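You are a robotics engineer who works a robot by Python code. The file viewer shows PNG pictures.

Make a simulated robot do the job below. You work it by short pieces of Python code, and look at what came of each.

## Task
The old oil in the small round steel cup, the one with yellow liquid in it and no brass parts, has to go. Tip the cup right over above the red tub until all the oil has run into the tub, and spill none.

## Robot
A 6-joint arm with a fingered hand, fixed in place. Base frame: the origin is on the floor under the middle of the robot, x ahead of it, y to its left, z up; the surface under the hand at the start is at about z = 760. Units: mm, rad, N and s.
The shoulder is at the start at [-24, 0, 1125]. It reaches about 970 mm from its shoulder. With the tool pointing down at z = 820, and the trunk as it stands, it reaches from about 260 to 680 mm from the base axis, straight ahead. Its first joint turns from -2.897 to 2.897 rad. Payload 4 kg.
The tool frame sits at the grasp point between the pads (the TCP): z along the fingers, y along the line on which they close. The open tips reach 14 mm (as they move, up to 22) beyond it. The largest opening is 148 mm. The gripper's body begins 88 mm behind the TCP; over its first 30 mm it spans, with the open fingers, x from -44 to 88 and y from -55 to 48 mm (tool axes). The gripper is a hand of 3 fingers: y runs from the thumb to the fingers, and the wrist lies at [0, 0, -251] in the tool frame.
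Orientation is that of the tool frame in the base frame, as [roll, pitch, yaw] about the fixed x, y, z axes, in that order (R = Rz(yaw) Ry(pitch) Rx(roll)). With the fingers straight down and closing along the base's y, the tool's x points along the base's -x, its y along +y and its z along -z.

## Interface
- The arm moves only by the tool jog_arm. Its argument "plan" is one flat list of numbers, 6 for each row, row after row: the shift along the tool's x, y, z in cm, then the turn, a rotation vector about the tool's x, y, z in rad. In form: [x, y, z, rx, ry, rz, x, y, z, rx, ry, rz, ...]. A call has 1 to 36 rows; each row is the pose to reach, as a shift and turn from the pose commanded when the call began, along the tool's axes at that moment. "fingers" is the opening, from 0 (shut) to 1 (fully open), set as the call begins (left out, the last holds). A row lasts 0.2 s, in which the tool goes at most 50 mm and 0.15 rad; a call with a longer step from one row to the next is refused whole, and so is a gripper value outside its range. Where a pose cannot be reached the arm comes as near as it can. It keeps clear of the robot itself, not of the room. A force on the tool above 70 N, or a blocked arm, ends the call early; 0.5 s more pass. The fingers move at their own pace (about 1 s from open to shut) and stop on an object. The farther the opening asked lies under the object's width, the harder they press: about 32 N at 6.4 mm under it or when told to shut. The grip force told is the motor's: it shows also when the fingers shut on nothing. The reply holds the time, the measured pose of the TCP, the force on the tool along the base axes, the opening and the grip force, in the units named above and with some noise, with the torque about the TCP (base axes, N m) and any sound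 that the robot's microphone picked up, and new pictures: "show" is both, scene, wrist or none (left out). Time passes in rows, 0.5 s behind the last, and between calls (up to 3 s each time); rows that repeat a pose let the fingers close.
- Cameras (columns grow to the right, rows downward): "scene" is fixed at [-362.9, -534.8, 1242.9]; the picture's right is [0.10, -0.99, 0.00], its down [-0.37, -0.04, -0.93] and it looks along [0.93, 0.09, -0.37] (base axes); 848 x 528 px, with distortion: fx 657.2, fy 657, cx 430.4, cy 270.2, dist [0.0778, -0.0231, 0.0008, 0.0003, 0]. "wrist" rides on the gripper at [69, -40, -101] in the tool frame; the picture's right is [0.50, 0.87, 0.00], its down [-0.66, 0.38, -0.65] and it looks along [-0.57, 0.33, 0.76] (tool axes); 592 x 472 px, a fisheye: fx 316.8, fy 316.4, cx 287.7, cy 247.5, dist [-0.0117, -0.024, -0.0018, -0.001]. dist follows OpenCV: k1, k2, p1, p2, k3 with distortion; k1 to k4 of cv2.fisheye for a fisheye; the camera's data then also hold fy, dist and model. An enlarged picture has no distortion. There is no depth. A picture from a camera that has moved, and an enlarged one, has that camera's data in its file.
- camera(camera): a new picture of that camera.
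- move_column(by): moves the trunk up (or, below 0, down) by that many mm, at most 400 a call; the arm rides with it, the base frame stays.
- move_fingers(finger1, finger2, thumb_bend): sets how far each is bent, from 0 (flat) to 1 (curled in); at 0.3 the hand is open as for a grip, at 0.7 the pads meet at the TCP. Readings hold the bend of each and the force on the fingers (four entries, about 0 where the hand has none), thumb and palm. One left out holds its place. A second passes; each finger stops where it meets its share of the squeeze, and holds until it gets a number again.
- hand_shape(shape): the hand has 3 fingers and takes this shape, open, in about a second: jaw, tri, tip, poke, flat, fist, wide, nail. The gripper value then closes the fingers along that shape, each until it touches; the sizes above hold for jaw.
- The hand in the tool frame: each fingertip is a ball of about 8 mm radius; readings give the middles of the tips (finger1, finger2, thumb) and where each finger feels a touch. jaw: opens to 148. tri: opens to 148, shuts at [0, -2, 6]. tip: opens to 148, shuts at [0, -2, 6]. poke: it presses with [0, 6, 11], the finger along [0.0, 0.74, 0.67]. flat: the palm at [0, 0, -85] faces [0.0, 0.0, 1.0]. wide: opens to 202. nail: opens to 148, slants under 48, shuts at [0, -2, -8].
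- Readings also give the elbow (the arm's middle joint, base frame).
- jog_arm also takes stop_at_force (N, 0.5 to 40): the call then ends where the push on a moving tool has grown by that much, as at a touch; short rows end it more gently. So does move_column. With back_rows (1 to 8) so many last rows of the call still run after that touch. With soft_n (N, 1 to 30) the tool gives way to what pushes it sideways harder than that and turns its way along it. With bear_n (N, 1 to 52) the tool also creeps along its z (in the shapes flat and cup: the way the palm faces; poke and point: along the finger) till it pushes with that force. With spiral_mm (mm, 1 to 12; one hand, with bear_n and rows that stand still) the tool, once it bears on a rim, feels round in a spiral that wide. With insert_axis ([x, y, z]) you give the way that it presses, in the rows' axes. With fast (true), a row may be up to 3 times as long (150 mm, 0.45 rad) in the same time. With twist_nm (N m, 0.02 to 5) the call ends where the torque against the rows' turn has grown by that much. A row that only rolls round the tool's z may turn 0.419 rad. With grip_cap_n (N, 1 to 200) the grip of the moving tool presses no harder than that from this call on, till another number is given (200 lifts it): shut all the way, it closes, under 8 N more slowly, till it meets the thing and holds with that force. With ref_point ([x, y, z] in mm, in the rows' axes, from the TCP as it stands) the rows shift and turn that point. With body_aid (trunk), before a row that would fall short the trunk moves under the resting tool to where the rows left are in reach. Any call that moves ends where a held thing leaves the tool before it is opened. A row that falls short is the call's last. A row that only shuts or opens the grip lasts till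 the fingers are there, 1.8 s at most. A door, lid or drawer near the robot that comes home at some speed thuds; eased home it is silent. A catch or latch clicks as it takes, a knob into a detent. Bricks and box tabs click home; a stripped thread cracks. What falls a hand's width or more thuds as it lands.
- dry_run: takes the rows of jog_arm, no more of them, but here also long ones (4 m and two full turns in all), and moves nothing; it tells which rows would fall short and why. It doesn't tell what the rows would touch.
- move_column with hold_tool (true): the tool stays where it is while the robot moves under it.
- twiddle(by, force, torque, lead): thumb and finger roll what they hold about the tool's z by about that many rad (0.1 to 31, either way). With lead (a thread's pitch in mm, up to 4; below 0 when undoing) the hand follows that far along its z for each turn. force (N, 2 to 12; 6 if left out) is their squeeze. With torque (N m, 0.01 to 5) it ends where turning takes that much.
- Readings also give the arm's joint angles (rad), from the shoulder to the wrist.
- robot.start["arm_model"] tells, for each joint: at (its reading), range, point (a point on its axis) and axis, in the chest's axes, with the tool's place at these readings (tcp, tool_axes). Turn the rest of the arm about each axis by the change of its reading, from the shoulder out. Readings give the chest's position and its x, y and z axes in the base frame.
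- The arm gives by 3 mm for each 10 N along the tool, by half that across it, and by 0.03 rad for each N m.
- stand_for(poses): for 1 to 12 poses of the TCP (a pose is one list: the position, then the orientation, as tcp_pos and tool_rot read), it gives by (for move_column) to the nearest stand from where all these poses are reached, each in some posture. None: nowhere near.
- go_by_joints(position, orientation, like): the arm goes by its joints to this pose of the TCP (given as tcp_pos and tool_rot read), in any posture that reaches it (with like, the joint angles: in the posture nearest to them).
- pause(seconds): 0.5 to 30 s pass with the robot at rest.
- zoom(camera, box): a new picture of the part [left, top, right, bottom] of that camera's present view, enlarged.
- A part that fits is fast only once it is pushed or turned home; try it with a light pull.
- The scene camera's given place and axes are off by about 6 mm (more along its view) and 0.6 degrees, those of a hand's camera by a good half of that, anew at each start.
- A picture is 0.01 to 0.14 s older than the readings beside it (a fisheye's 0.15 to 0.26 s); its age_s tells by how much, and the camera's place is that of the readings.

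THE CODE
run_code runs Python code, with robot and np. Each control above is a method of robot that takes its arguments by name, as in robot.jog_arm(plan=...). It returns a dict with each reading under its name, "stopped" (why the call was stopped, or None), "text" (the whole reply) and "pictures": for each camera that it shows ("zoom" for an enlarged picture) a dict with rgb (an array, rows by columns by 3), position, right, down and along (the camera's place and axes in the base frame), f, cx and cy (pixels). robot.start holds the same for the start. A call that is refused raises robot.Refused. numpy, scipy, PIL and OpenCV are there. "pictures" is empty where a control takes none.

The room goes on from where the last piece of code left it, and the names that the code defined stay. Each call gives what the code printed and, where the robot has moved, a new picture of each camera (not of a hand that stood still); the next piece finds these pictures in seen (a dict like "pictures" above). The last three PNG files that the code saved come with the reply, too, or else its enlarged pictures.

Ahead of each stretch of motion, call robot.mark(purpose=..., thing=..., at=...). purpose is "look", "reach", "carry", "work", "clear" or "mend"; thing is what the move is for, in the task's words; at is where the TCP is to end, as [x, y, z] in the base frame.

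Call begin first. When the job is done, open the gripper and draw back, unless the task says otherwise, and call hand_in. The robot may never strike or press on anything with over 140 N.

Request:
begin()

```text
The code runs in /workdir/runs/start0.
t: 0.0
tcp_pos: [253.6, -400.7, 1166.7]
tool_rot: [3.142, 0.0, -3.141]
force: [-0.6, 0.0, -0.2]
wrist_torque: [0.01, -0.01, -0.03]
grip_width: 148.3
gripper_force: 0.0
shape: jaw
bend: [0.3, 0.3, 0.3]
finger forces: [0.1, 0.0, 0.1, 0.0, 0.0, 0.0]
fingertips: [[71.2, 40.9, 6.2], [-70.8, 40.9, 6.5], [-0.2, -81.8, 5.8]]
joint angles: [1.04, 0.225, 0.0, 1.543, 0.119, 1.307, -2.639]
elbow: [82.2, -105.5, 1472.6]
trunk travel left (down, up): [-275.0, 42.0]
chest position: [-54.2, -0.5, 1129.2]
chest axes: [[0.9912, -0.0002, -0.1322], [0.0002, 1.0, 0.0], [0.1322, 0.0, 0.9912]]
at 0 s; pictures: scene, wrist
```

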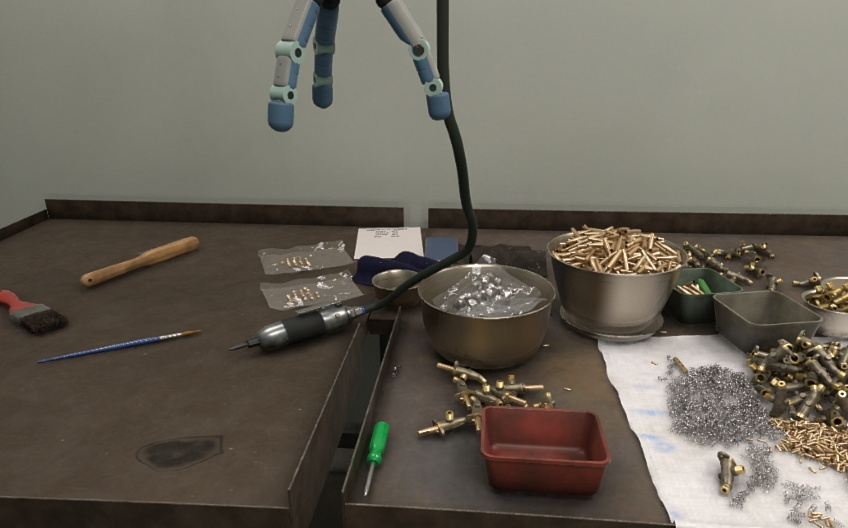

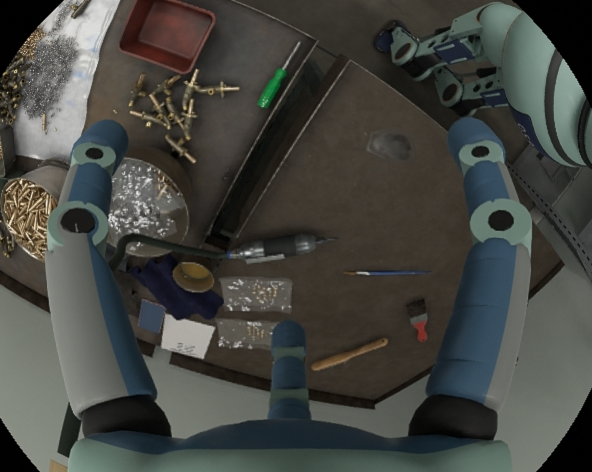

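```python
import json
print({k:v for k,v in robot.start.items() if k not in ('pictures','text')})
for k,p in robot.start['pictures'].items():
    print(k,{a:b for a,b in p.items() if a!='rgb'})
z1=robot.zoom(camera='scene',box=[330,220,490,340])
z2=robot.zoom(camera='wrist',box=[130,220,260,340])
z3=robot.zoom(camera='scene',box=[400,350,660,528])
from PIL import Image
for i,z in enumerate([z1,z2,z3]):
    p=z['pictures']['zoom']; print({a:b for a,b in p.items() if a!='rgb'}, p['rgb'].shape)
    Image.fromarray(p['rgb']).save(f'z{i}.png')
```

```text
{'stopped': None, 't': 0.0, 'tcp_pos': [253.6, -400.7, 1166.7], 'tool_rot': [3.142, 0.0, -3.141], 'force': [-0.6, 0.0, -0.2], 'wrist_torque': [0.01, -0.01, -0.03], 'grip_width': 148.3, 'gripper_force': 0.0, 'shape': 'jaw', 'bend': [0.3, 0.3, 0.3], 'finger forces': [0.1, 0.0, 0.1, 0.0, 0.0, 0.0], 'fingertips': [[71.2, 40.9, 6.2], [-70.8, 40.9, 6.5], [-0.2, -81.8, 5.8]], 'joint angles': [1.04, 0.225, 0.0, 1.543, 0.119, 1.307, -2.639], 'elbow': [82.2, -105.5, 1472.6], 'trunk travel left (down, up)': [-275.0, 42.0], 'chest position': [-54.2, -0.5, 1129.2], 'chest axes': [[0.9912, -0.0002, -0.1322], [0.0002, 1.0, 0.0], [0.1322, 0.0, 0.9912]], 'arm_model': {'at': [1.04022, 0.22585, 0.0, 1.54339, 0.11851, 1.30673, -2.63807], 'range': [[-2.86234, 2.86234], [-1.46608, 2.05949], [0.0, 0.0], [0.03491, 2.56563], [-2.86234, 2.86234], [-2.00713, 2.00713], [-3.00197, 3.00197]], 'point': [[30.0, 0.0, -167.5], [30.0, 0.0, 0.0], [42.7, -21.7, 109.5], [91.2, -104.3, 356.4], [149.8, -204.3, 371.9], [266.4, -403.0, 325.6], [275.7, -403.0, 256.2]], 'axis': [[0.0, 0.0, -1.0], [0.8626, 0.506, 0.0], [0.0, 0.0, 0.0], [0.8626, 0.506, 0.0], [0.496, -0.8456, -0.197], [0.8683, 0.4823, 0.116], [0.1324, -0.0001, -0.9912]], 'slides': [False, False, False,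 False, False, False, False], 'tcp': [299.6, -403.0, 77.1], 'tool_axes': [[-0.9912, 0.0002, -0.1324], [0.0002, 1.0, 0.0], [0.1324, -0.0001, -0.9912]]}}
scene {'position': array([-362.9, -534.8, 1242.9]), 'right': array([ 0.1012, -0.9949,  0.    ]), 'down': array([-0.3656, -0.0372, -0.93  ]), 'along': array([ 0.9253,  0.0941, -0.3675]), 'f': 657.2, 'cx': 430.4, 'cy': 270.2, 'fy': 657.0, 'dist': array([ 0.0778, -0.0231,  0.0008,  0.0003,  0.    ]), 'model': 'radial', 'age_s': 0.112}
wrist {'position': array([ 182.9, -442.6, 1265.5]), 'right': array([-5.009e-01,  8.655e-01,  7.000e-04]), 'down': array([0.6557, 0.3789, 0.6531]), 'along': array([ 0.565 ,  0.3276, -0.7573]), 'f': 316.8, 'cx': 287.7, 'cy': 247.5, 'fy': 316.4, 'dist': array([-0.0117, -0.024 , -0.0018, -0.001 ]), 'model': 'fisheye', 'age_s': 0.235}
{'position': array([-362.9, -534.8, 1242.9]), 'right': array([ 0.1012, -0.9949,  0.    ]), 'down': array([-0.3656, -0.0372, -0.93  ]), 'along': array([ 0.9253,  0.0941, -0.3675]), 'f': 2886.3, 'cx': 513.3, 'cy': 220.4, 'age_s': 0.112} (527, 848, 3)
{'position': array([ 182.9, -442.6, 1265.5]), 'right': array([-5.009e-01,  8.655e-01,  7.000e-04]), 'down': array([0.6557, 0.3789, 0.6531]), 'along': array([ 0.565 ,  0.3276, -0.7573]), 'f': 1237.2, 'cx': 700.7, 'cy': 149.0, 'age_s': 0.235} (592, 592, 3)
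{'position': array([-362.9, -534.8, 1242.9]), 'right': array([ 0.1012, -0.9949,  0.    ]), 'down': array([-0.3656, -0.0372, -0.93  ]), 'along': array([ 0.9253,  0.0941, -0.3675]), 'f': 1969.0, 'cx': 129.0, 'cy': -236.6, 'age_s': 0.112} (527, 848, 3)
at 0 s; pictures: z0.png, z1.png, z2.png
```

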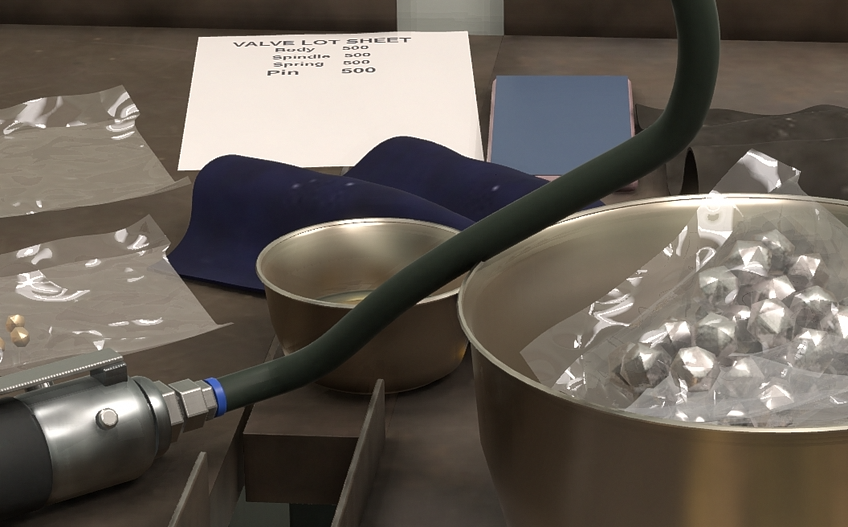

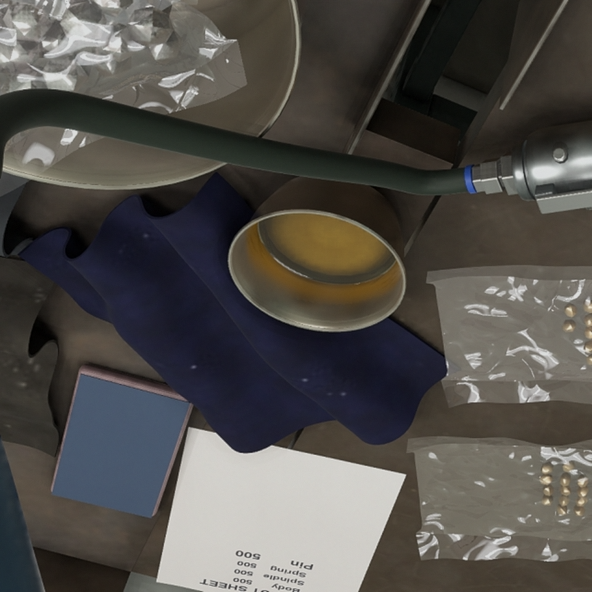

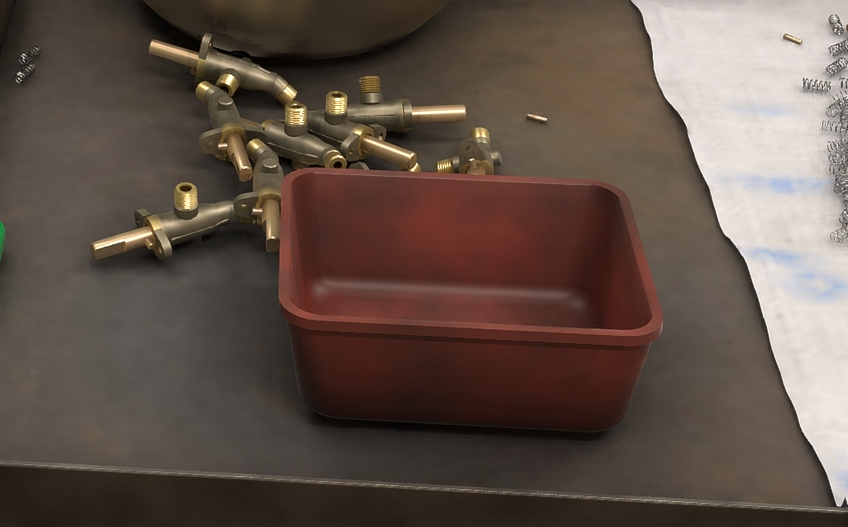

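```python
import cv2
from scipy.spatial.transform import Rotation as Rot
from scipy.optimize import least_squares
def ray(p,u,v):
    if 'dist' in p and p.get('dist') is not None:
        K=np.array([[p['f'],0,p['cx']],[0,p['fy'],p['cy']],[0,0,1]])
        pt=np.array([[[u,v]]],float)
        if p['model']=='fisheye': x,y=cv2.fisheye.undistortPoints(pt,K,np.array(p['dist']))[0,0]
        else: x,y=cv2.undistortPoints(pt,K,np.array(p['dist']))[0,0]
    else:
        x,y=(u-p['cx'])/p['f'],(v-p['cy'])/p['f']
    d=p['along']+x*p['right']+y*p['down']
    return np.array(p['position']),d/np.linalg.norm(d)
def proj(p,X):
    X=np.atleast_2d(X).astype(float)-p['position']
    c=np.stack([X@p['right'],X@p['down'],X@p['along']],1)
    if 'dist' in p and p.get('dist') is not None:
        K=np.array([[p['f'],0,p['cx']],[0,p['fy'],p['cy']],[0,0,1]])
        if p['model']=='fisheye': return cv2.fisheye.projectPoints(c[None],np.zeros(3),np.zeros(3),K,np.array(p['dist']))[0][0]
        return cv2.projectPoints(c,np.zeros(3),np.zeros(3),K,np.array(p['dist']))[0][:,0]
    return np.stack([p['cx']+p['f']*c[:,0]/c[:,2],p['cy']+p['f']*c[:,1]/c[:,2]],1)
def onz(p,u,v,z):
    o,d=ray(p,u,v); return o+d*(z-o[2])/d[2]
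def tri(*obs):
    A=np.zeros((3,3));b=np.zeros(3);rs=[]
    for p,u,v in obs:
        o,d=ray(p,u,v);M=np.eye(3)-np.outer(d,d);A+=M;b+=M@o;rs.append((o,M))
    X=np.linalg.solve(A,b)
    return X.round(1),[round(np.linalg.norm(M@(X-o)),1) for o,M in rs]
S1=z1['pictures']['zoom'];W1=z2['pictures']['zoom'];S3=z3['pictures']['zoom']
S0=robot.start['pictures']['scene'];W0=robot.start['pictures']['wrist']
print('blue ring',tri((S1,217,397),(W1,470,180)))
print('paper corner',tri((S1,178,170),(W1,405,475)))
print('paper corner2',tri((S1,484,164),(W1,189,428)))
print('phone',tri((S1,495,77),(W1,156,516)),tri((S1,630,77),(W1,52,497)))
z4=robot.zoom(camera='wrist',box=[100,0,260,130]);W4=z4['pictures']['zoom']
z5=robot.zoom(camera='wrist',box=[60,120,300,360]);W5=z5['pictures']['zoom']
z6=robot.zoom(camera='scene',box=[220,0,620,380]);S6=z6['pictures']['zoom']
for i,p in enumerate([W4,W5,S6]): Image.fromarray(p['rgb']).save(f'z{i}.png')
```

```text
blue ring (array([ 635.2, -321.4,  768.4]), [np.float64(3.4), np.float64(3.4)])
paper corner (array([ 950.6, -239.8,  741.3]), [np.float64(5.2), np.float64(5.2)])
paper corner2 (array([ 961.5, -390.8,  747.5]), [np.float64(5.3), np.float64(5.3)])
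phone (array([1060.8, -385.1,  759. ]), [np.float64(4.8), np.float64(4.8)]) (array([1075.7, -455.1,  757.1]), [np.float64(5.2), np.float64(5.2)])
at 0 s; pictures: z0.png, z1.png, z2.png
```

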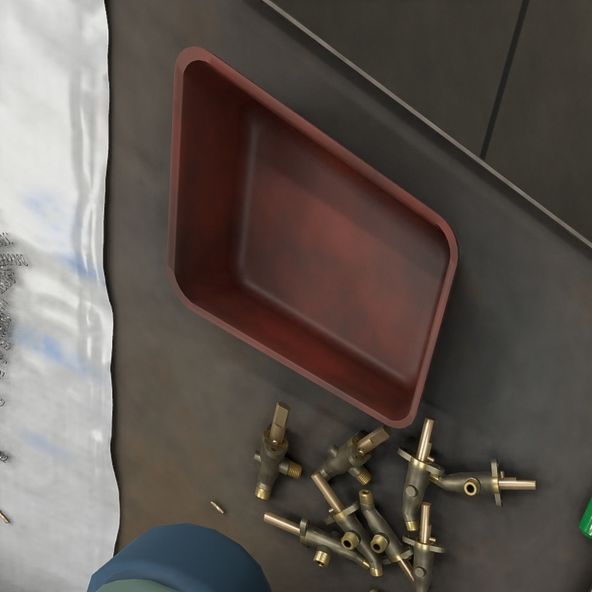

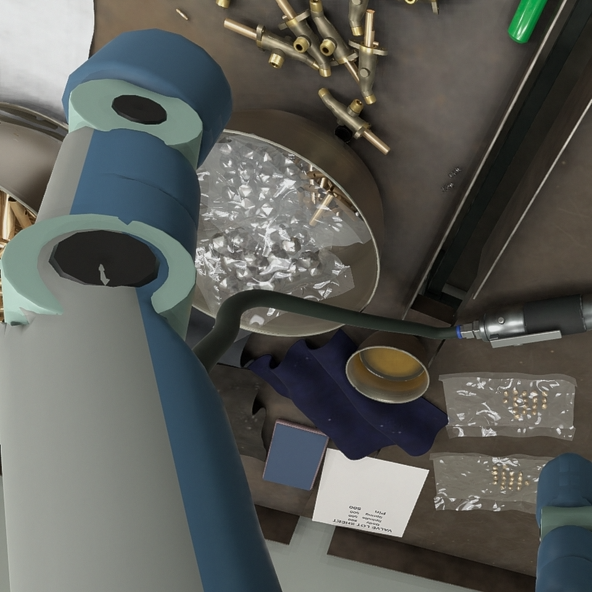

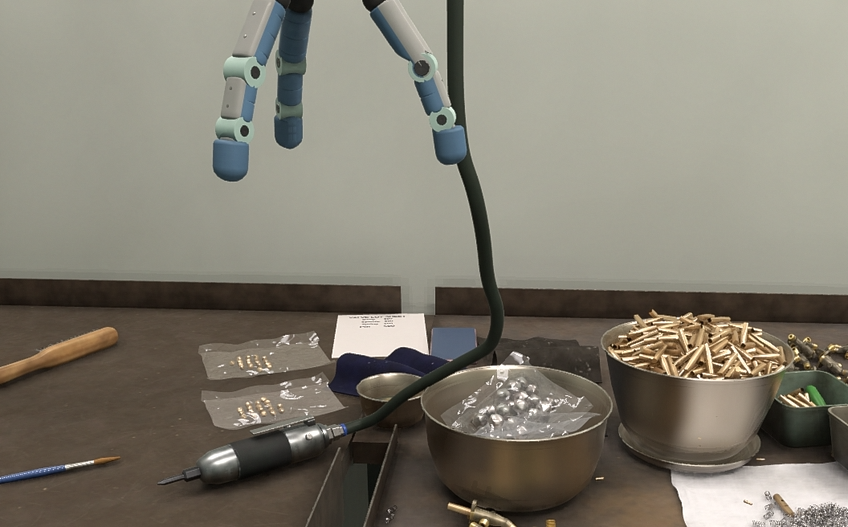

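```python
S7=robot.zoom(camera='scene',box=[355,250,445,320])['pictures']['zoom']
W7=robot.zoom(camera='wrist',box=[158,240,230,312])['pictures']['zoom']
S8=robot.zoom(camera='scene',box=[240,0,480,150])['pictures']['zoom']
for i,p in enumerate([S7,W7,S8]):
    Image.fromarray(p['rgb']).save(f'z{i}.png'); print({a:b for a,b in p.items() if a!='rgb'})
```

```text
{'position': array([-362.9, -534.8, 1242.9]), 'right': array([ 0.1012, -0.9949,  0.    ]), 'down': array([-0.3656, -0.0372, -0.93  ]), 'along': array([ 0.9253,  0.0941, -0.3675]), 'f': 4946.8, 'cx': 652.4, 'cy': 151.8, 'age_s': 0.112}
{'position': array([ 182.9, -442.6, 1265.5]), 'right': array([-5.009e-01,  8.655e-01,  7.000e-04]), 'down': array([0.6557, 0.3789, 0.6531]), 'along': array([ 0.565 ,  0.3276, -0.7573]), 'f': 2208.4, 'cx': 987.5, 'cy': 80.2, 'age_s': 0.235}
{'position': array([-362.9, -534.8, 1242.9]), 'right': array([ 0.1012, -0.9949,  0.    ]), 'down': array([-0.3656, -0.0372, -0.93  ]), 'along': array([ 0.9253,  0.0941, -0.3675]), 'f': 2338.3, 'cx': 671.9, 'cy': 950.8, 'age_s': 0.112}
at 0 s; pictures: z0.png, z1.png, z2.png
```

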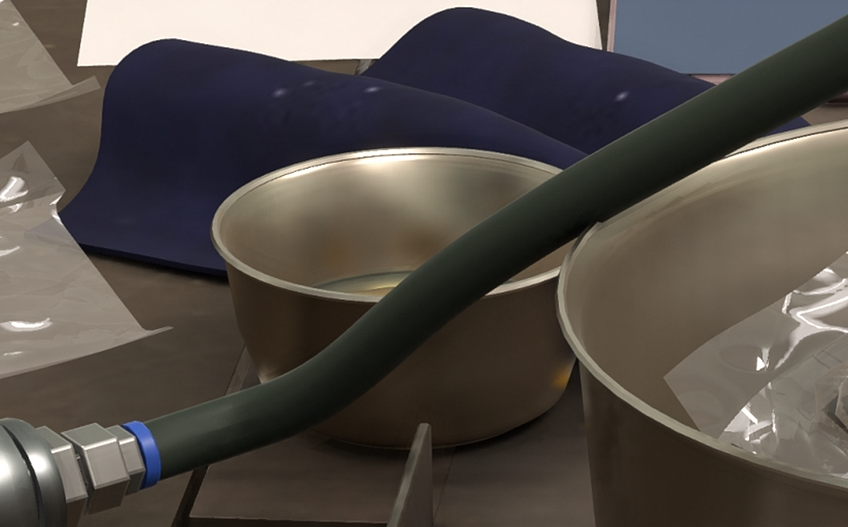

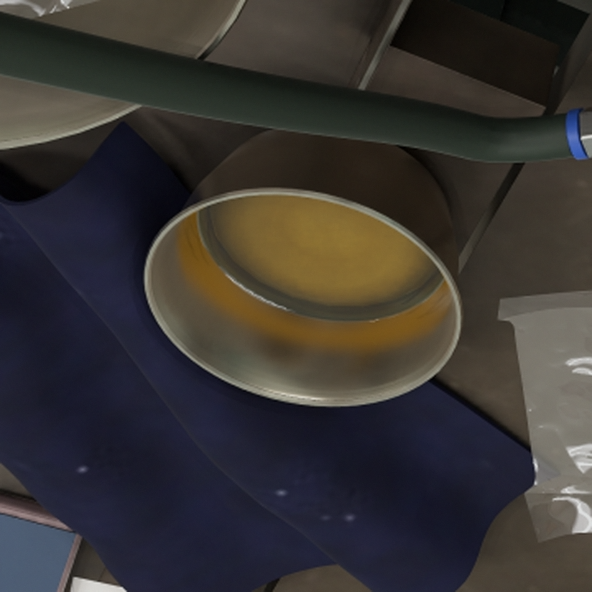

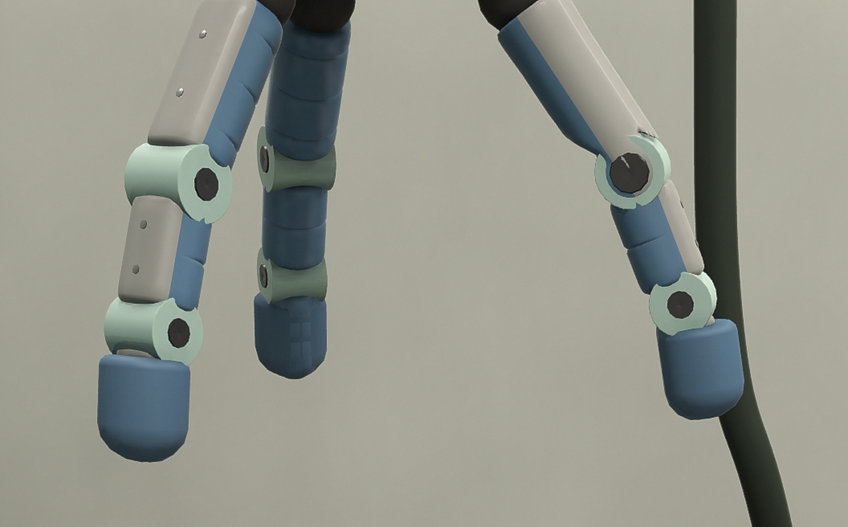

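```python
rimS=[(211,231),(218,208),(250,182),(300,163),(360,151),(420,147),(480,151),(530,160),(560,169),(222,259),(260,281),(310,295),(360,302),(500,294),(550,279)]
rimW=[(144,275),(152,243),(180,212),(220,194),(270,188),(330,194),(390,218),(435,255),(458,295),(462,320),(450,360),(420,387),(380,402),(335,407),(280,400),(220,376),(175,340),(152,307)]
def circ_res(p,pts,c,r):
    return [np.hypot(*(onz(p,u,v,c[2])[:2]-c[:2]))-r for u,v in pts]
for z in [780,790,800,810]:
    for nm,p,pts in (('S',S7,rimS),('W',W7,rimW)):
        s=least_squares(lambda q:circ_res(p,pts,np.array([q[0],q[1],z]),q[2]),[700,-370,40])
        print(z,nm,s.x.round(1),np.std(s.fun).round(2))
s=least_squares(lambda q:circ_res(S7,rimS,q[:3],q[3])+circ_res(W7,rimW,q[:3],q[3]),[700,-370,800,40]);print(s.x,np.std(s.fun))
# finger tips in the scene picture
Rt=Rot.from_euler('xyz',robot.start['tool_rot']).as_matrix();T=np.array(robot.start['tcp_pos'])
tips=np.array(robot.start['fingertips'])@Rt.T+T
print(tips,proj(S8,tips))
print(proj(W0,tips))
# tub
for nm,a,b in [('front-left',(282,318),(452,228)),('back-left',(287,172),(408,425)),('back-right',(618,184),(173,290)),('front-right',(660,335),(182,50))]:
    print(nm,tri((S3,*a),(W4,*b)))
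```

```text
780 S [ 749.6 -362.5   50.1] 0.4
780 W [ 734.1 -373.6   49.8] 0.46
790 S [ 725.5 -366.2   49. ] 0.39
790 W [ 722.8 -375.    48.8] 0.45
800 S [ 701.5 -369.9   47.9] 0.38
800 W [ 711.4 -376.4   47.8] 0.44
810 S [ 677.5 -373.7   46.9] 0.37
810 W [ 700.1 -377.9   46.7] 0.43
[ 718.67755492 -372.32277814  793.04576338   49.18520108] 2.7470525320217236
[[ 182.37577447 -359.84473306 1160.48334005]
 [ 324.37574961 -359.76069846 1160.18334007]
 [ 253.84848042 -482.50222293 1160.93332142]] [[167.66977655 402.74448382]
 [313.71201635 331.46062849]
 [711.98550317 367.11529601]]
[[468.77321461 152.87912232]
 [288.948935   338.5593062 ]
 [109.56029698 153.9336016 ]]
front-left (array([ 211.1, -534.9,  809.3]), [np.float64(4.7), np.float64(4.7)])
back-left (array([ 308. , -532.2,  805.3]), [np.float64(2.7), np.float64(2.7)])
back-right (array([ 310.4, -660.5,  806.8]), [np.float64(1.7), np.float64(1.7)])
front-right (array([ 216.8, -663.4,  807.5]), [np.float64(2.2), np.float64(2.2)])
at 0 s; pictures: none, as the robot has not moved
```

```python
for tilt in [0,10,20,30]:
    az=np.arctan2(-376,736)
    Rg=Rot.from_euler('z',az)*Rot.from_euler('y',-np.radians(tilt))*Rot.from_euler('xyz',[np.pi,0,-np.pi])
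    r=robot.stand_for(poses=[[712,-376,785,*Rg.as_euler('xyz')]])
    print(tilt,Rg.as_matrix()[:,2].round(2),r['text'])
W9=robot.zoom(camera='wrist',box=[90,200,200,300])['pictures']['zoom']
W10=robot.zoom(camera='wrist',box=[20,360,140,472])['pictures']['zoom']
S9=robot.zoom(camera='scene',box=[340,190,600,380])['pictures']['zoom']
for i,p in enumerate([W9,W10,S9]):
    Image.fromarray(p['rgb']).save(f'z{i}.png')
```

```text
0 [ 0.  0. -1.] by: None
10 [ 0.15 -0.08 -0.98] by: None
20 [ 0.3  -0.16 -0.94] by: None
30 [ 0.45 -0.23 -0.87] by: None
at 0 s; pictures: scene, wrist, z0.png, z1.png, z2.png
```

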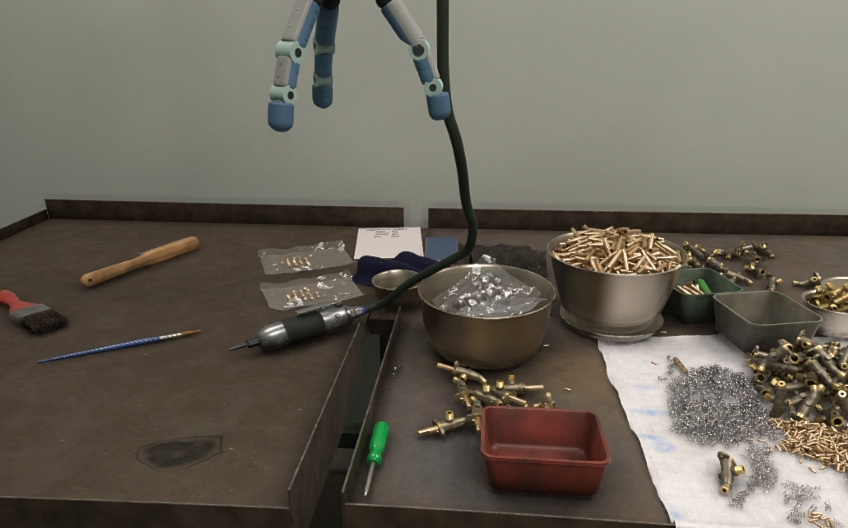

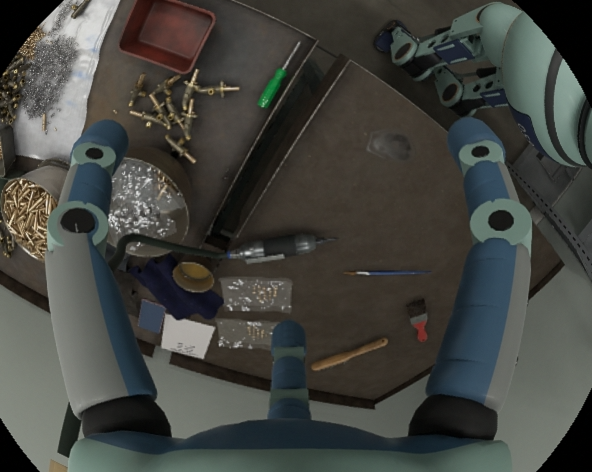

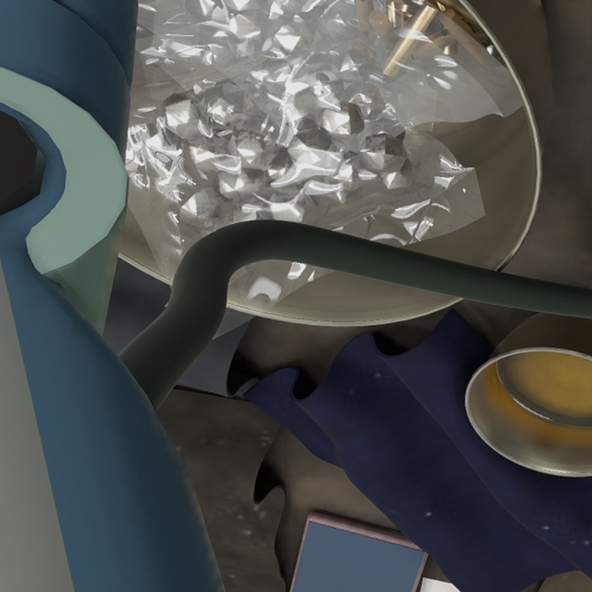

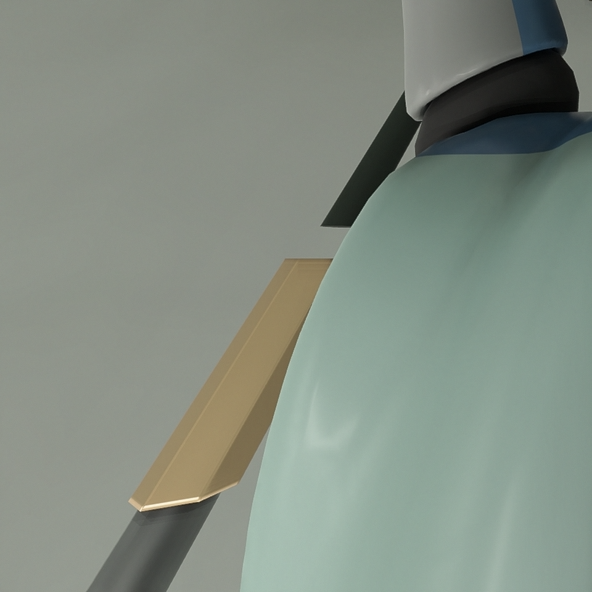

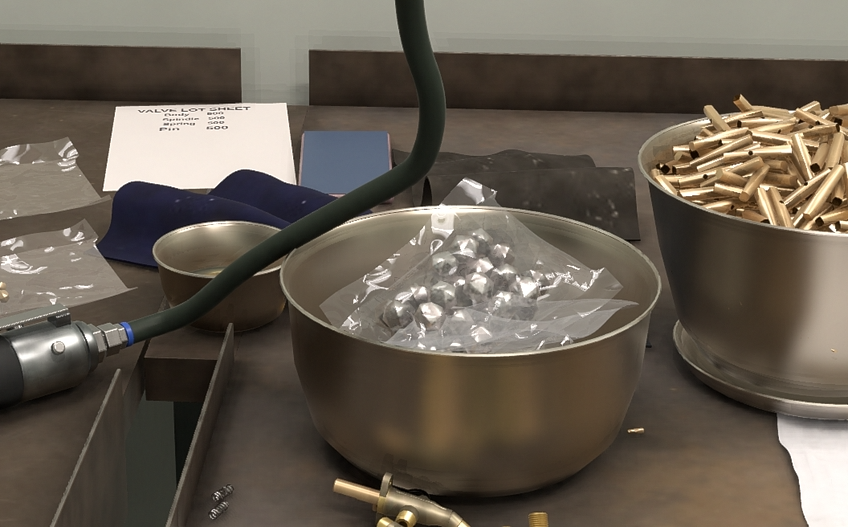

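```python
az=np.arctan2(-376,736)
R0=Rot.from_euler('xyz',[np.pi,0,-np.pi])
def Rtool(az,tilt,roll=0): return Rot.from_euler('z',az)*Rot.from_euler('y',-np.radians(tilt))*R0*Rot.from_euler('z',np.radians(roll))
cur={'p':np.array(robot.start['tcp_pos']),'R':Rot.from_euler('xyz',robot.start['tool_rot'])}
def row(p,R,p0=None,Rc=None):
    p0=cur['p'] if p0 is None else p0; Rc=cur['R'] if Rc is None else Rc
    return list(Rc.inv().apply(np.array(p,float)-p0)/10)+list((Rc.inv()*R).as_rotvec())
for d in [0,48]:
  for tilt in [0,10,20,25,30,35,40,45,50,60]:
    P=np.array([712,-376,785])-d*np.array([np.cos(az),np.sin(az),0])
    Rg=Rtool(az,tilt)
    r=robot.stand_for(poses=[[*P,*Rg.as_euler('xyz')]])
    r2=robot.dry_run(plan=row(P,Rg))
    print(d,tilt,r['text'],'|',r2['text'])
```

```text
0 0 by: None | would fall short: row 1 (row 1: the arm is stretched; short by 160.0 mm and 0.122 rad; no clear posture reaches the last pose from here; with body_aid the robot looks for a place from which the rows are in reach)
fingertips at the last pose, as now bent (base frame): [[667.0, -310.0, 779.0], [793.0, -374.0, 779.0], [674.0, -452.0, 779.0]]
0 10 by: None | would fall short: row 1 (row 1: the arm is stretched; short by 101.0 mm and 0.07 rad; no clear posture reaches the last pose from here; with body_aid the robot looks for a place from which the rows are in reach)
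fingertips at the last pose, as now bent (base frame): [[669.0, -311.0, 766.0], [793.0, -374.0, 791.0], [675.0, -452.0, 779.0]]
0 20 by: None | would fall short: row 1 (row 1: the arm is stretched; short by 39.0 mm and 0.035 rad; no clear posture reaches the last pose from here; it does with the tool turned by [-0.244, -0.471, 0.0] rad about the base axes; with body_aid the robot looks for a place from which the rows are in reach)
fingertips at the last pose, as now bent (base frame): [[673.0, -313.0, 755.0], [791.0, -373.0, 803.0], [676.0, -452.0, 779.0]]
0 25 by: None | would fall short: row 1 (row 1: the arm is stretched; short by 9.0 mm and 0.0 rad; no clear posture reaches the last pose from here; it does with the tool turned by [-0.244, -0.471, 0.0] rad about the base axes; with body_aid the robot looks for a place from which the rows are in reach)
fingertips at the last pose, as now bent (base frame): [[675.0, -314.0, 749.0], [790.0, -373.0, 809.0], [676.0, -453.0, 779.0]]
0 30 by: None | every row is in reach
fingertips at the last pose, as now bent (base frame): [[678.0, -315.0, 744.0], [788.0, -371.0, 815.0], [677.0, -453.0, 779.0]]
0 35 by: None | every row is in reach
fingertips at the last pose, as now bent (base frame): [[681.0, -317.0, 739.0], [785.0, -370.0, 820.0], [677.0, -453.0, 780.0]]
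0 40 by: 0.0 | every row is in reach
fingertips at the last pose, as now bent (base frame): [[685.0, -319.0, 734.0], [782.0, -369.0, 826.0], [678.0, -453.0, 780.0]]
0 45 by: -200.0 | every row is in reach
fingertips at the last pose, as now bent (base frame): [[689.0, -321.0, 730.0], [779.0, -367.0, 831.0], [678.0, -453.0, 780.0]]
0 50 by: -200.0 | would fall short: row 1 (row 1: joint 6 at its end (1 is at the shoulder); short by 123.0 mm and 0.209 rad; another posture of the arm reaches the last pose; with body_aid the robot looks for a place from which the rows are in reach)
fingertips at the last pose, as now bent (base frame): [[694.0, -323.0, 726.0], [775.0, -365.0, 835.0], [678.0, -454.0, 781.0]]
0 60 by: -200.0 | would fall short: row 1 (row 1: joint 6 at its end (1 is at the shoulder); short by 235.0 mm and 0.471 rad; another posture of the arm reaches the last pose; with body_aid the robot looks for a place from which the rows are in reach)
fingertips at the last pose, as now bent (base frame): [[703.0, -328.0, 720.0], [766.0, -361.0, 843.0], [679.0, -454.0, 782.0]]
48 0 by: None | would fall short: row 1 (row 1: the arm is stretched; short by 92.0 mm and 0.07 rad; no clear posture reaches the last pose from here; it does with the tool turned by [-0.244, -0.471, 0.0] rad about the base axes; with body_aid the robot looks for a place from which the rows are in reach)
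fingertips at the last pose, as now bent (base frame): [[624.0, -288.0, 779.0], [751.0, -353.0, 779.0], [631.0, -430.0, 779.0]]
48 10 by: None | would fall short: row 1 (row 1: the arm is stretched; short by 27.0 mm and 0.017 rad; no clear posture reaches the last pose from here; it does with the tool turned by [-0.244, -0.471, 0.0] rad about the base axes; with body_aid the robot looks for a place from which the rows are in reach)
fingertips at the last pose, as now bent (base frame): [[626.0, -289.0, 766.0], [751.0, -353.0, 791.0], [632.0, -430.0, 779.0]]
48 20 by: None | every row is in reach
fingertips at the last pose, as now bent (base frame): [[630.0, -291.0, 755.0], [749.0, -352.0, 803.0], [633.0, -431.0, 779.0]]
48 25 by: 0.0 | every row is in reach
fingertips at the last pose, as now bent (base frame): [[632.0, -292.0, 749.0], [747.0, -351.0, 809.0], [634.0, -431.0, 779.0]]
48 30 by: 0.0 | every row is in reach
fingertips at the last pose, as now bent (base frame): [[635.0, -294.0, 744.0], [745.0, -350.0, 815.0], [634.0, -431.0, 779.0]]
48 35 by: 0.0 | every row is in reach
fingertips at the last pose, as now bent (base frame): [[639.0, -295.0, 739.0], [742.0, -348.0, 820.0], [634.0, -431.0, 780.0]]
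48 40 by: -200.0 | every row is in reach
fingertips at the last pose, as now bent (base frame): [[642.0, -297.0, 734.0], [739.0, -347.0, 826.0], [635.0, -431.0, 780.0]]
48 45 by: -200.0 | would fall short: row 1 (row 1: joint 6 at its end (1 is at the shoulder); short by 106.0 mm and 0.192 rad; another posture of the arm reaches the last pose; with body_aid the robot looks for a place from which the rows are in reach)
fingertips at the last pose, as now bent (base frame): [[647.0, -299.0, 730.0], [736.0, -345.0, 831.0], [635.0, -432.0, 780.0]]
48 50 by: -200.0 | would fall short: row 1 (row 1: joint 6 at its end (1 is at the shoulder); short by 165.0 mm and 0.297 rad; another posture of the arm reaches the last pose; with body_aid the robot looks for a place from which the rows are in reach)
fingertips at the last pose, as now bent (base frame): [[651.0, -301.0, 726.0], [732.0, -343.0, 835.0], [635.0, -432.0, 781.0]]
48 60 by: -200.0 | would fall short: row 1 (row 1: joint 6 at its end (1 is at the shoulder); short by 248.0 mm and 0.506 rad; another posture of the arm reaches the last pose; with body_aid the robot looks for a place from which the rows are in reach)
fingertips at the last pose, as now bent (base frame): [[660.0, -306.0, 720.0], [724.0, -339.0, 843.0], [636.0, -432.0, 782.0]]
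at 0 s; pictures: scene, wrist
```

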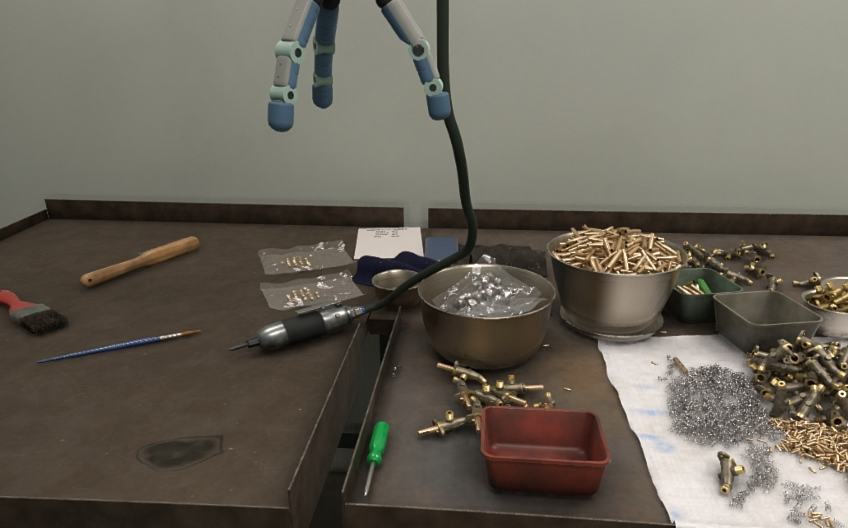

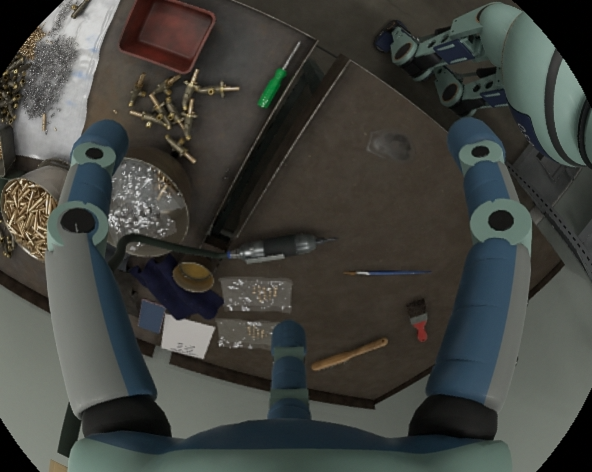

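```python
import copy
corr=[((S1,217,397),(W1,470,180)),((S1,178,170),(W1,405,475)),((S1,484,164),(W1,189,428)),
((S1,495,77),(W1,156,516)),((S1,630,77),(W1,52,497)),
((S3,537,118),(W4,218,507)),((S3,466,112),(W4,265,517)),((S3,93,251),(W4,535,486)),((S3,370,80),(W4,321,561)),((S3,185,187),(W4,471,488)),
((S7,172,328),(W7,499,300))]
for a,b in corr: print(tri(a,b))
def adj(p,dp,dr):
    q=dict(p);R=Rot.from_rotvec(dr)
    q['position']=np.array(p['position'])+dp
    for k in('right','down','along'): q[k]=R.apply(p[k])
    return q
# hose centre lines
hS=[(S7,160,450),(S7,230,425),(S7,300,398),(S7,360,355),(S7,420,300),(S7,480,258),(S7,560,210),(S7,650,160),(S7,750,102),(S7,840,55),(S9,390,185),(S9,420,163),(S9,431,120),(S9,426,80),(S9,413,35),(S9,409,0),(S6,478,210),(S6,462,150),(S6,456,80),(S6,456,0)]
hW=[(W7,565,136),(W7,490,138),(W7,400,118),(W7,300,104),(W7,200,88),(W7,100,68),(W7,0,45),(W9,400,264),(W9,330,246),(W9,280,238),(W9,235,246),(W9,205,275),(W9,194,315),(W9,165,355),(W9,138,385),(W10,400,130),(W10,340,222)]
def dense(L,n=30):
    out=[]
    for a,b in zip(L[:-1],L[1:]):
        o,d1=ray(*a);_,d2=ray(*b)
        for t in np.linspace(0,1,n,endpoint=False):
            d=d1*(1-t)+d2*t;out.append(d/np.linalg.norm(d))
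    return o,np.array(out)
oW,dW=dense(hW,60)
hose=[]
for h in hS:
    o,d=ray(*h);n=np.cross(d,dW);n/=np.linalg.norm(n,axis=1)[:,None]
    dist=n@(oW-o);idx=np.where(np.sign(dist[1:]-8)!=np.sign(dist[:-1]-8))[0]
    idx2=np.where(np.sign(dist[1:]+8)!=np.sign(dist[:-1]+8))[0]
    f=lambda i:(o+d*np.linalg.lstsq(np.stack([d,-dW[i]],1),oW-o,rcond=None)[0][0]).round()
    print(h[1:],[f(i) for i in idx],[f(i) for i in idx2])
a,b=corr[0];o,d=ray(*a);o2,d2=ray(*b);n=np.cross(d,d2);print(n@(o2-o)/np.linalg.norm(n))
```

```text
(array([ 635.2, -321.4,  768.4]), [np.float64(3.4), np.float64(3.4)])
(array([ 950.6, -239.8,  741.3]), [np.float64(5.2), np.float64(5.2)])
(array([ 961.5, -390.8,  747.5]), [np.float64(5.3), np.float64(5.3)])
(array([1060.8, -385.1,  759. ]), [np.float64(4.8), np.float64(4.8)])
(array([1075.7, -455.1,  757.1]), [np.float64(5.2), np.float64(5.2)])
(array([ 438. , -645.1,  757.6]), [np.float64(2.6), np.float64(2.6)])
(array([ 423.2, -611.3,  767.6]), [np.float64(2.7), np.float64(2.7)])
(array([ 311.8, -453.9,  759.2]), [np.float64(2.6), np.float64(2.6)])
(array([ 428.8, -567.7,  778.3]), [np.float64(2.7), np.float64(2.7)])
(array([ 328.7, -490.2,  781.5]), [np.float64(2.5), np.float64(2.5)])
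(array([ 721.6, -311.7,  761.6]), [np.float64(4.4), np.float64(4.4)])
(160, 450) [] [array([ 637., -321.,  769.])]
(230, 425) [array([ 628., -339.,  780.])] [array([ 641., -337.,  774.])]
(300, 398) [array([ 632., -354.,  785.])] [array([ 637., -354.,  783.])]
(360, 355) [array([ 622., -370.,  801.])] [array([ 623., -370.,  801.])]
(420, 300) [array([ 605., -386.,  822.])] [array([ 608., -386.,  821.])]
(480, 258) [array([ 595., -401.,  837.])] [array([ 598., -400.,  835.])]
(560, 210) [array([ 587., -419.,  852.])] [array([ 588., -419.,  851.])]
(650, 160) [array([ 578., -439.,  867.])] [array([ 576., -439.,  868.])]
(750, 102) [array([ 566., -460.,  886.])] [array([ 562., -460.,  887.]), array([ 559., -461.,  888.]), array([ 559., -461.,  888.])]
(840, 55) [array([ 555., -479.,  900.]), array([ 554., -479.,  901.]), array([ 553., -479.,  901.])] [array([ 547., -479.,  904.])]
(390, 185) [array([ 552., -482.,  903.])] [array([ 546., -482.,  905.])]
(420, 163) [array([ 537., -498.,  921.])] [array([ 536., -499.,  922.])]
(431, 120) [array([ 506., -505.,  955.])] [array([ 520., -504.,  951.])]
(426, 80) [array([ 478., -503.,  984.])] [array([ 504., -502.,  977.])]
(413, 35) [array([ 447., -498., 1016.])] [array([ 487., -496., 1004.])]
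(409, 0) [array([ 427., -496., 1037.])] [array([ 477., -494., 1024.])]
(478, 210) [array([ 386., -491., 1091.])] [array([ 445., -488., 1079.])]
(462, 150) [array([ 340., -481., 1145.])] [array([ 401., -477., 1137.])]
(456, 80) [array([ 340., -476., 1196.])] [array([ 404., -471., 1191.])]
(456, 0) [array([ 374., -473., 1250.])] []
-6.7673598545068465
at 0 s; pictures: none, as the robot has not moved
```

```python
Wt=[robot.zoom(camera='wrist',box=b)['pictures']['zoom'] for b in ([60,100,160,200],[425,100,525,200],[240,300,340,400])]
im=np.concatenate([w['rgb'] for w in Wt],1).copy()
for i,w in enumerate(Wt):
    for X in tips:
        u,v=proj(w,X)[0]
        if 0<u<592 and 0<v<592:
            dep=np.linalg.norm(X-w['position'])
            # outline of an 8 mm ball
            d=(X-w['position'])/dep;e1=np.cross(d,[0,0,1]);e1/=np.linalg.norm(e1);e2=np.cross(d,e1)
            for a in np.linspace(0,2*np.pi,60):
                uu,vv=proj(w,X+8*(np.cos(a)*e1+np.sin(a)*e2))[0];cv2.circle(im,(int(uu)+592*i,int(vv)),1,(255,0,0),-1)
            cv2.circle(im,(int(u)+592*i,int(v)),3,(255,255,0),-1)
Image.fromarray(im).save('z0.png')
oilW=[(199,215),(205,245),(222,272),(255,295),(290,310),(330,319),(370,320),(405,311),(430,296),(444,280)]
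for z in [800,803]:
    s=least_squares(lambda q:circ_res(W7,rimW,np.array([q[0],q[1],z]),q[2]),[700,-370,40]);c=s.x
    s2=least_squares(lambda q:circ_res(W7,oilW,np.array([c[0],c[1],q[0]]),q[1]),[770,40]);print(z,c,s2.x,np.std(s2.fun))
    s=least_squares(lambda q:circ_res(S7,rimS,np.array([q[0],q[1],z]),q[2]),[700,-370,40]);c=s.x
    s2=least_squares(lambda q:circ_res(S7,[(320,437),(360,446),(400,449),(470,443),(530,420),(555,402)],np.array([c[0],c[1],q[0]]),q[1]),[770,40]);print(z,c,s2.x,np.std(s2.fun))
    # silhouette profile
    for u,v in [(228,280),(233,305),(241,332),(250,360),(260,382),(575,365),(568,385),(557,400)]:
        o,d=ray(S7,u,v);t=((c[:2]-o[:2])@d[:2])/(d[:2]@d[:2]);X=o+t*d;print('  ',(X[2]-z).round(1),np.hypot(*(X[:2]-c[:2])).round(1))
```

```text
800 [ 711.4219587  -376.44148736   47.76847185] [771.07937382  39.37702024] 0.3575390167449449
800 [ 701.51689072 -369.94487268   47.93704124] [757.02939915  33.67205961] 0.5545395726857874
   -12.9 43.7
   -19.4 42.8
   -26.4 41.1
   -33.8 39.2
   -39.6 37.0
   -36.9 37.9
   -42.2 36.2
   -46.1 33.6
803 [ 708.01580215 -376.86785802   47.46061919] [774.26575771  39.12324811] 0.35523478796264235
803 [ 694.30702247 -371.0615251    47.61233785] [760.32046228  33.44398091] 0.5507833594752736
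   -12.9 43.4
   -19.3 42.5
   -26.3 40.8
   -33.6 38.9
   -39.4 36.8
   -36.7 37.6
   -41.9 36.0
   -45.8 33.3
at 0 s; pictures: z0.png
```

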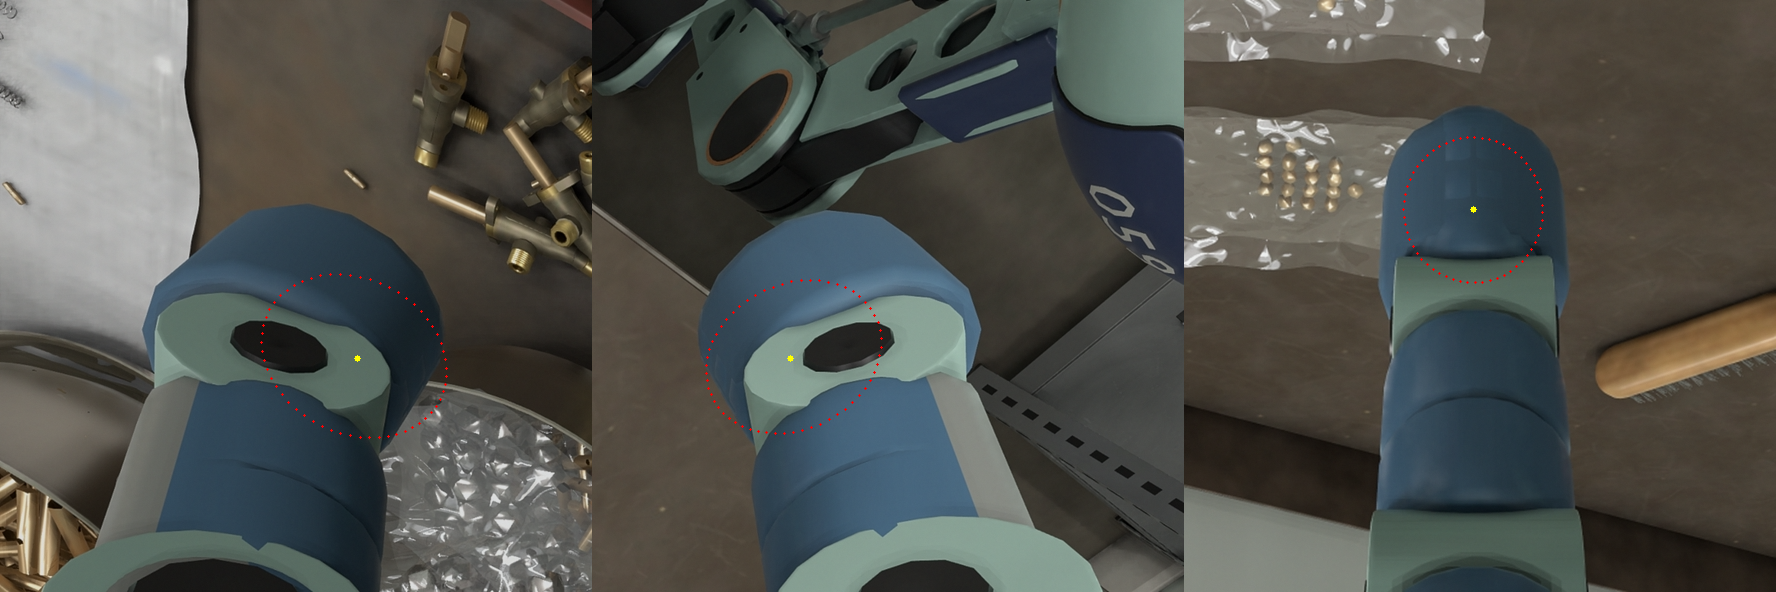

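```python
AM=robot.start['arm_model'];q0=np.array(AM['at']);PT=np.array(AM['point']);AX=np.array(AM['axis']);RNG=np.array(AM['range'])
chest={'p':np.array(robot.start['chest position']),'R':np.array(robot.start['chest axes']).T}
def fk(q,full=False):
    R=np.eye(3);t=np.zeros(3);pts=[]
    for i in range(7):
        pts.append(R@PT[i]+t)
        if np.linalg.norm(AX[i])<.5: continue
        Ri=Rot.from_rotvec(AX[i]/np.linalg.norm(AX[i])*(q[i]-q0[i])).as_matrix()
        t=R@(PT[i]-Ri@PT[i])+t;R=R@Ri
    p=chest['R']@(R@np.array(AM['tcp'])+t)+chest['p'];Rm=chest['R']@R@np.array(AM['tool_axes']).T
    if full: return p,Rm,np.array(pts)@chest['R'].T+chest['p']
    return p,Rm
print(fk(q0,True))
J=[0,1,3,4,5,6]
def ik(p,R,qs):
    def f(x):
        q=np.zeros(7);q[J]=x;pp,Rm=fk(q)
        return np.r_[(pp-p),300*Rot.from_matrix(Rm@R.as_matrix().T).as_rotvec()]
    s=least_squares(f,np.clip(np.array(qs)[J],RNG[J,0]+1e-3,RNG[J,1]-1e-3),bounds=(RNG[J,0],RNG[J,1]));q=np.zeros(7);q[J]=s.x
    return q,np.linalg.norm(s.fun)
C=np.array([708.,-376.5,803.])
def grasp(phi,rad,tan,thumb_in,C=C,depth=8):
    er=np.array([np.cos(np.radians(phi)),np.sin(np.radians(phi)),0]);ez=np.array([0,0,1.]);et=np.cross(ez,er)
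    up=np.cos(np.radians(rad))*ez+np.sin(np.radians(rad))*er
    n=np.cos(np.radians(rad))*er-np.sin(np.radians(rad))*ez
    z=-(np.cos(np.radians(tan))*up+np.sin(np.radians(tan))*et)
    y=n if thumb_in else -n
    R=Rot.from_matrix(np.stack([np.cross(y,z),y,z],1))
    p=C+er*45.3-up*depth+y*2.5
    return p,R
hose=np.array([(600,-280,775),(634,-323,773),(632,-340,778),(630,-356,787),(620,-372,804),(604,-388,824),(585,-421,855),(562,-462,890),(548,-483,906),(535,-500,925),(510,-504,960),(480,-495,1020),(450,-480,1130),(450,-470,1250),(450,-470,1600)],float)
hd=np.concatenate([np.linspace(a,b,15) for a,b in zip(hose[:-1],hose[1:])])
def hclear(X): return np.min(np.linalg.norm(hd-X,axis=1))
for phi in [65,80,95,110,125,140]:
  for rad in [10,15]:
    for tan in range(0,45,3):
        p,R=grasp(phi,rad,tan,True);q,e=ik(p,R,[.5,1,0,.6,0,1.3,-2.6])
        if e<0.5 and q[3]>0.5: break
    out=[]
    for ti in (True,False):
        p,R=grasp(phi,rad,tan,ti);q,e=ik(p,R,[.5,1,0,.6,0,1.3,-2.6 if ti else 0])
        cam=p+R.apply([69,-40,-101]);kn=[p+R.apply(k) for k in ([37,21,-35],[-37,21,-35],[0,-43,-35])]
        out.append((ti,q.round(2),round(e,1),'cam',cam.round(),round(hclear(cam)),'kn',[round(hclear(k)) for k in kn],[round(k[2]) for k in kn]))
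    print(phi,rad,tan);[print('   ',*o) for o in out]
```

```text
(array([ 252.87554, -403.55992, 1166.0144 ]), array([[-9.9998068e-01,  3.9824000e-04,  1.9822000e-04],
       [ 3.9824000e-04,  9.9999996e-01, -1.2648000e-04],
       [-1.9824000e-04, -2.6440000e-05, -9.9998072e-01]]), array([[-4.66075000e+01, -5.06000000e-01,  9.59208000e+02],
       [-2.44640000e+01, -5.06000000e-01,  1.12523400e+03],
       [ 2.59580000e+00, -2.22085400e+01,  1.23209146e+03],
       [ 8.32926600e+01, -1.04818240e+02,  1.47040704e+03],
       [ 1.43406080e+02, -2.04829960e+02,  1.47802372e+03],
       [ 2.52819400e+02, -4.03553280e+02,  1.41671664e+03],
       [ 2.52862880e+02, -4.03555140e+02,  1.34669790e+03]]))
65 10 30
    True [ 0.36  1.32  0.    0.62 -0.28  0.59 -1.33] 0.0 cam [ 615. -315.  854.] 75 kn [72, 137, 80] [803, 839, 832]
    False [ 0.36  1.31  0.    0.63 -0.27  0.58  1.8 ] 0.0 cam [ 760. -288.  909.] 188 kn [120, 52, 111] [847, 811, 818]
65 15 30
    True [ 0.33  1.33  0.    0.59 -0.42  0.63 -1.24] 0.0 cam [ 617. -311.  856.] 80 kn [71, 137, 82] [801, 836, 835]
    False [ 0.34  1.33  0.    0.6  -0.42  0.62  1.9 ] 0.0 cam [ 763. -280.  903.] 189 kn [122, 54, 111] [849, 813, 814]
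80 10 24
    True [ 0.4   1.31  0.    0.6  -0.03  0.66 -1.79] 0.0 cam [ 609. -341.  865.] 63 kn [57, 125, 80] [808, 837, 834]
    False [ 0.4   1.31  0.    0.59 -0.03  0.67  1.34] 0.0 cam [ 747. -280.  907.] 181 kn [118, 47, 96] [846, 816, 820]
80 15 24
    True [ 0.37  1.29  0.    0.65 -0.19  0.62 -1.68] 0.0 cam [ 610. -335.  867.] 68 kn [56, 125, 82] [806, 835, 837]
    False [ 0.38  1.3   0.    0.64 -0.19  0.63  1.45] 0.0 cam [ 749. -271.  902.] 180 kn [119, 48, 95] [847, 818, 816]
95 10 21
    True [ 0.43  1.29  0.    0.63  0.13  0.7  -2.19] 0.0 cam [ 606. -366.  870.] 49 kn [44, 112, 80] [810, 836, 834]
    False [0.44 1.31 0.   0.59 0.14 0.72 0.94] 0.0 cam [ 727. -273.  906.] 170 kn [114, 42, 79] [844, 818, 820]
95 15 18
    True [ 0.4   1.3   0.    0.61 -0.04  0.71 -2.06] 0.0 cam [ 609. -359.  877.] 60 kn [45, 112, 83] [810, 832, 838]
    False [ 0.41  1.31  0.    0.58 -0.04  0.73  1.07] 0.0 cam [ 733. -264.  899.] 171 kn [116, 45, 79] [845, 822, 817]
110 10 18
    True [ 0.47  1.32  0.    0.56  0.23  0.81 -2.53] 0.0 cam [ 610. -391.  875.] 41 kn [38, 98, 80] [813, 835, 835]
    False [0.47 1.34 0.   0.51 0.23 0.84 0.61] 0.0 cam [ 706. -270.  904.] 159 kn [108, 40, 64] [843, 821, 821]
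110 15 12
    True [ 0.42  1.33  0.    0.53  0.02  0.83 -2.36] 0.0 cam [ 615. -380.  887.] 57 kn [41, 98, 84] [815, 830, 839]
    False [0.42 1.36 0.   0.47 0.02 0.87 0.77] 0.0 cam [ 714. -258.  895.] 160 kn [111, 45, 65] [842, 827, 818]
125 10 21
    True [ 0.52  1.32  0.    0.57  0.43  0.86 -2.96] 0.0 cam [ 615. -419.  870.] 33 kn [23, 83, 78] [810, 836, 834]
    False [0.53 1.36 0.   0.49 0.42 0.9  0.2 ] 0.0 cam [ 673. -277.  906.] 145 kn [99, 40, 50] [844, 818, 820]
125 15 9
    True [ 0.45  1.32  0.    0.54  0.09  0.86 -2.68] 0.0 cam [ 622. -400.  891.] 55 kn [32, 83, 83] [817, 828, 839]
    False [0.45 1.35 0.   0.47 0.08 0.9  0.46] 0.0 cam [ 689. -258.  892.] 145 kn [103, 46, 51] [840, 829, 818]
140 10 42
    True [ 0.59  1.59  0.    0.03  0.65  1.21 -3.  ] 92.7 cam [ 622. -460.  830.] 59 kn [8, 66, 73] [792, 841, 828]
    False [ 0.66  1.57  0.    0.21  0.88  1.18 -0.33] 15.4 cam [ 619. -323.  908.] 107 kn [83, 49, 32] [849, 800, 814]
140 15 6
    True [ 0.47  1.33  0.    0.51  0.13  0.9  -2.98] 0.0 cam [ 633. -417.  895.] 63 kn [20, 68, 83] [819, 827, 839]
    False [0.47 1.38 0.   0.42 0.12 0.96 0.17] 0.0 cam [ 663. -263.  890.] 130 kn [95, 51, 44] [839, 831, 818]
at 0 s; pictures: none, as the robot has not moved
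```

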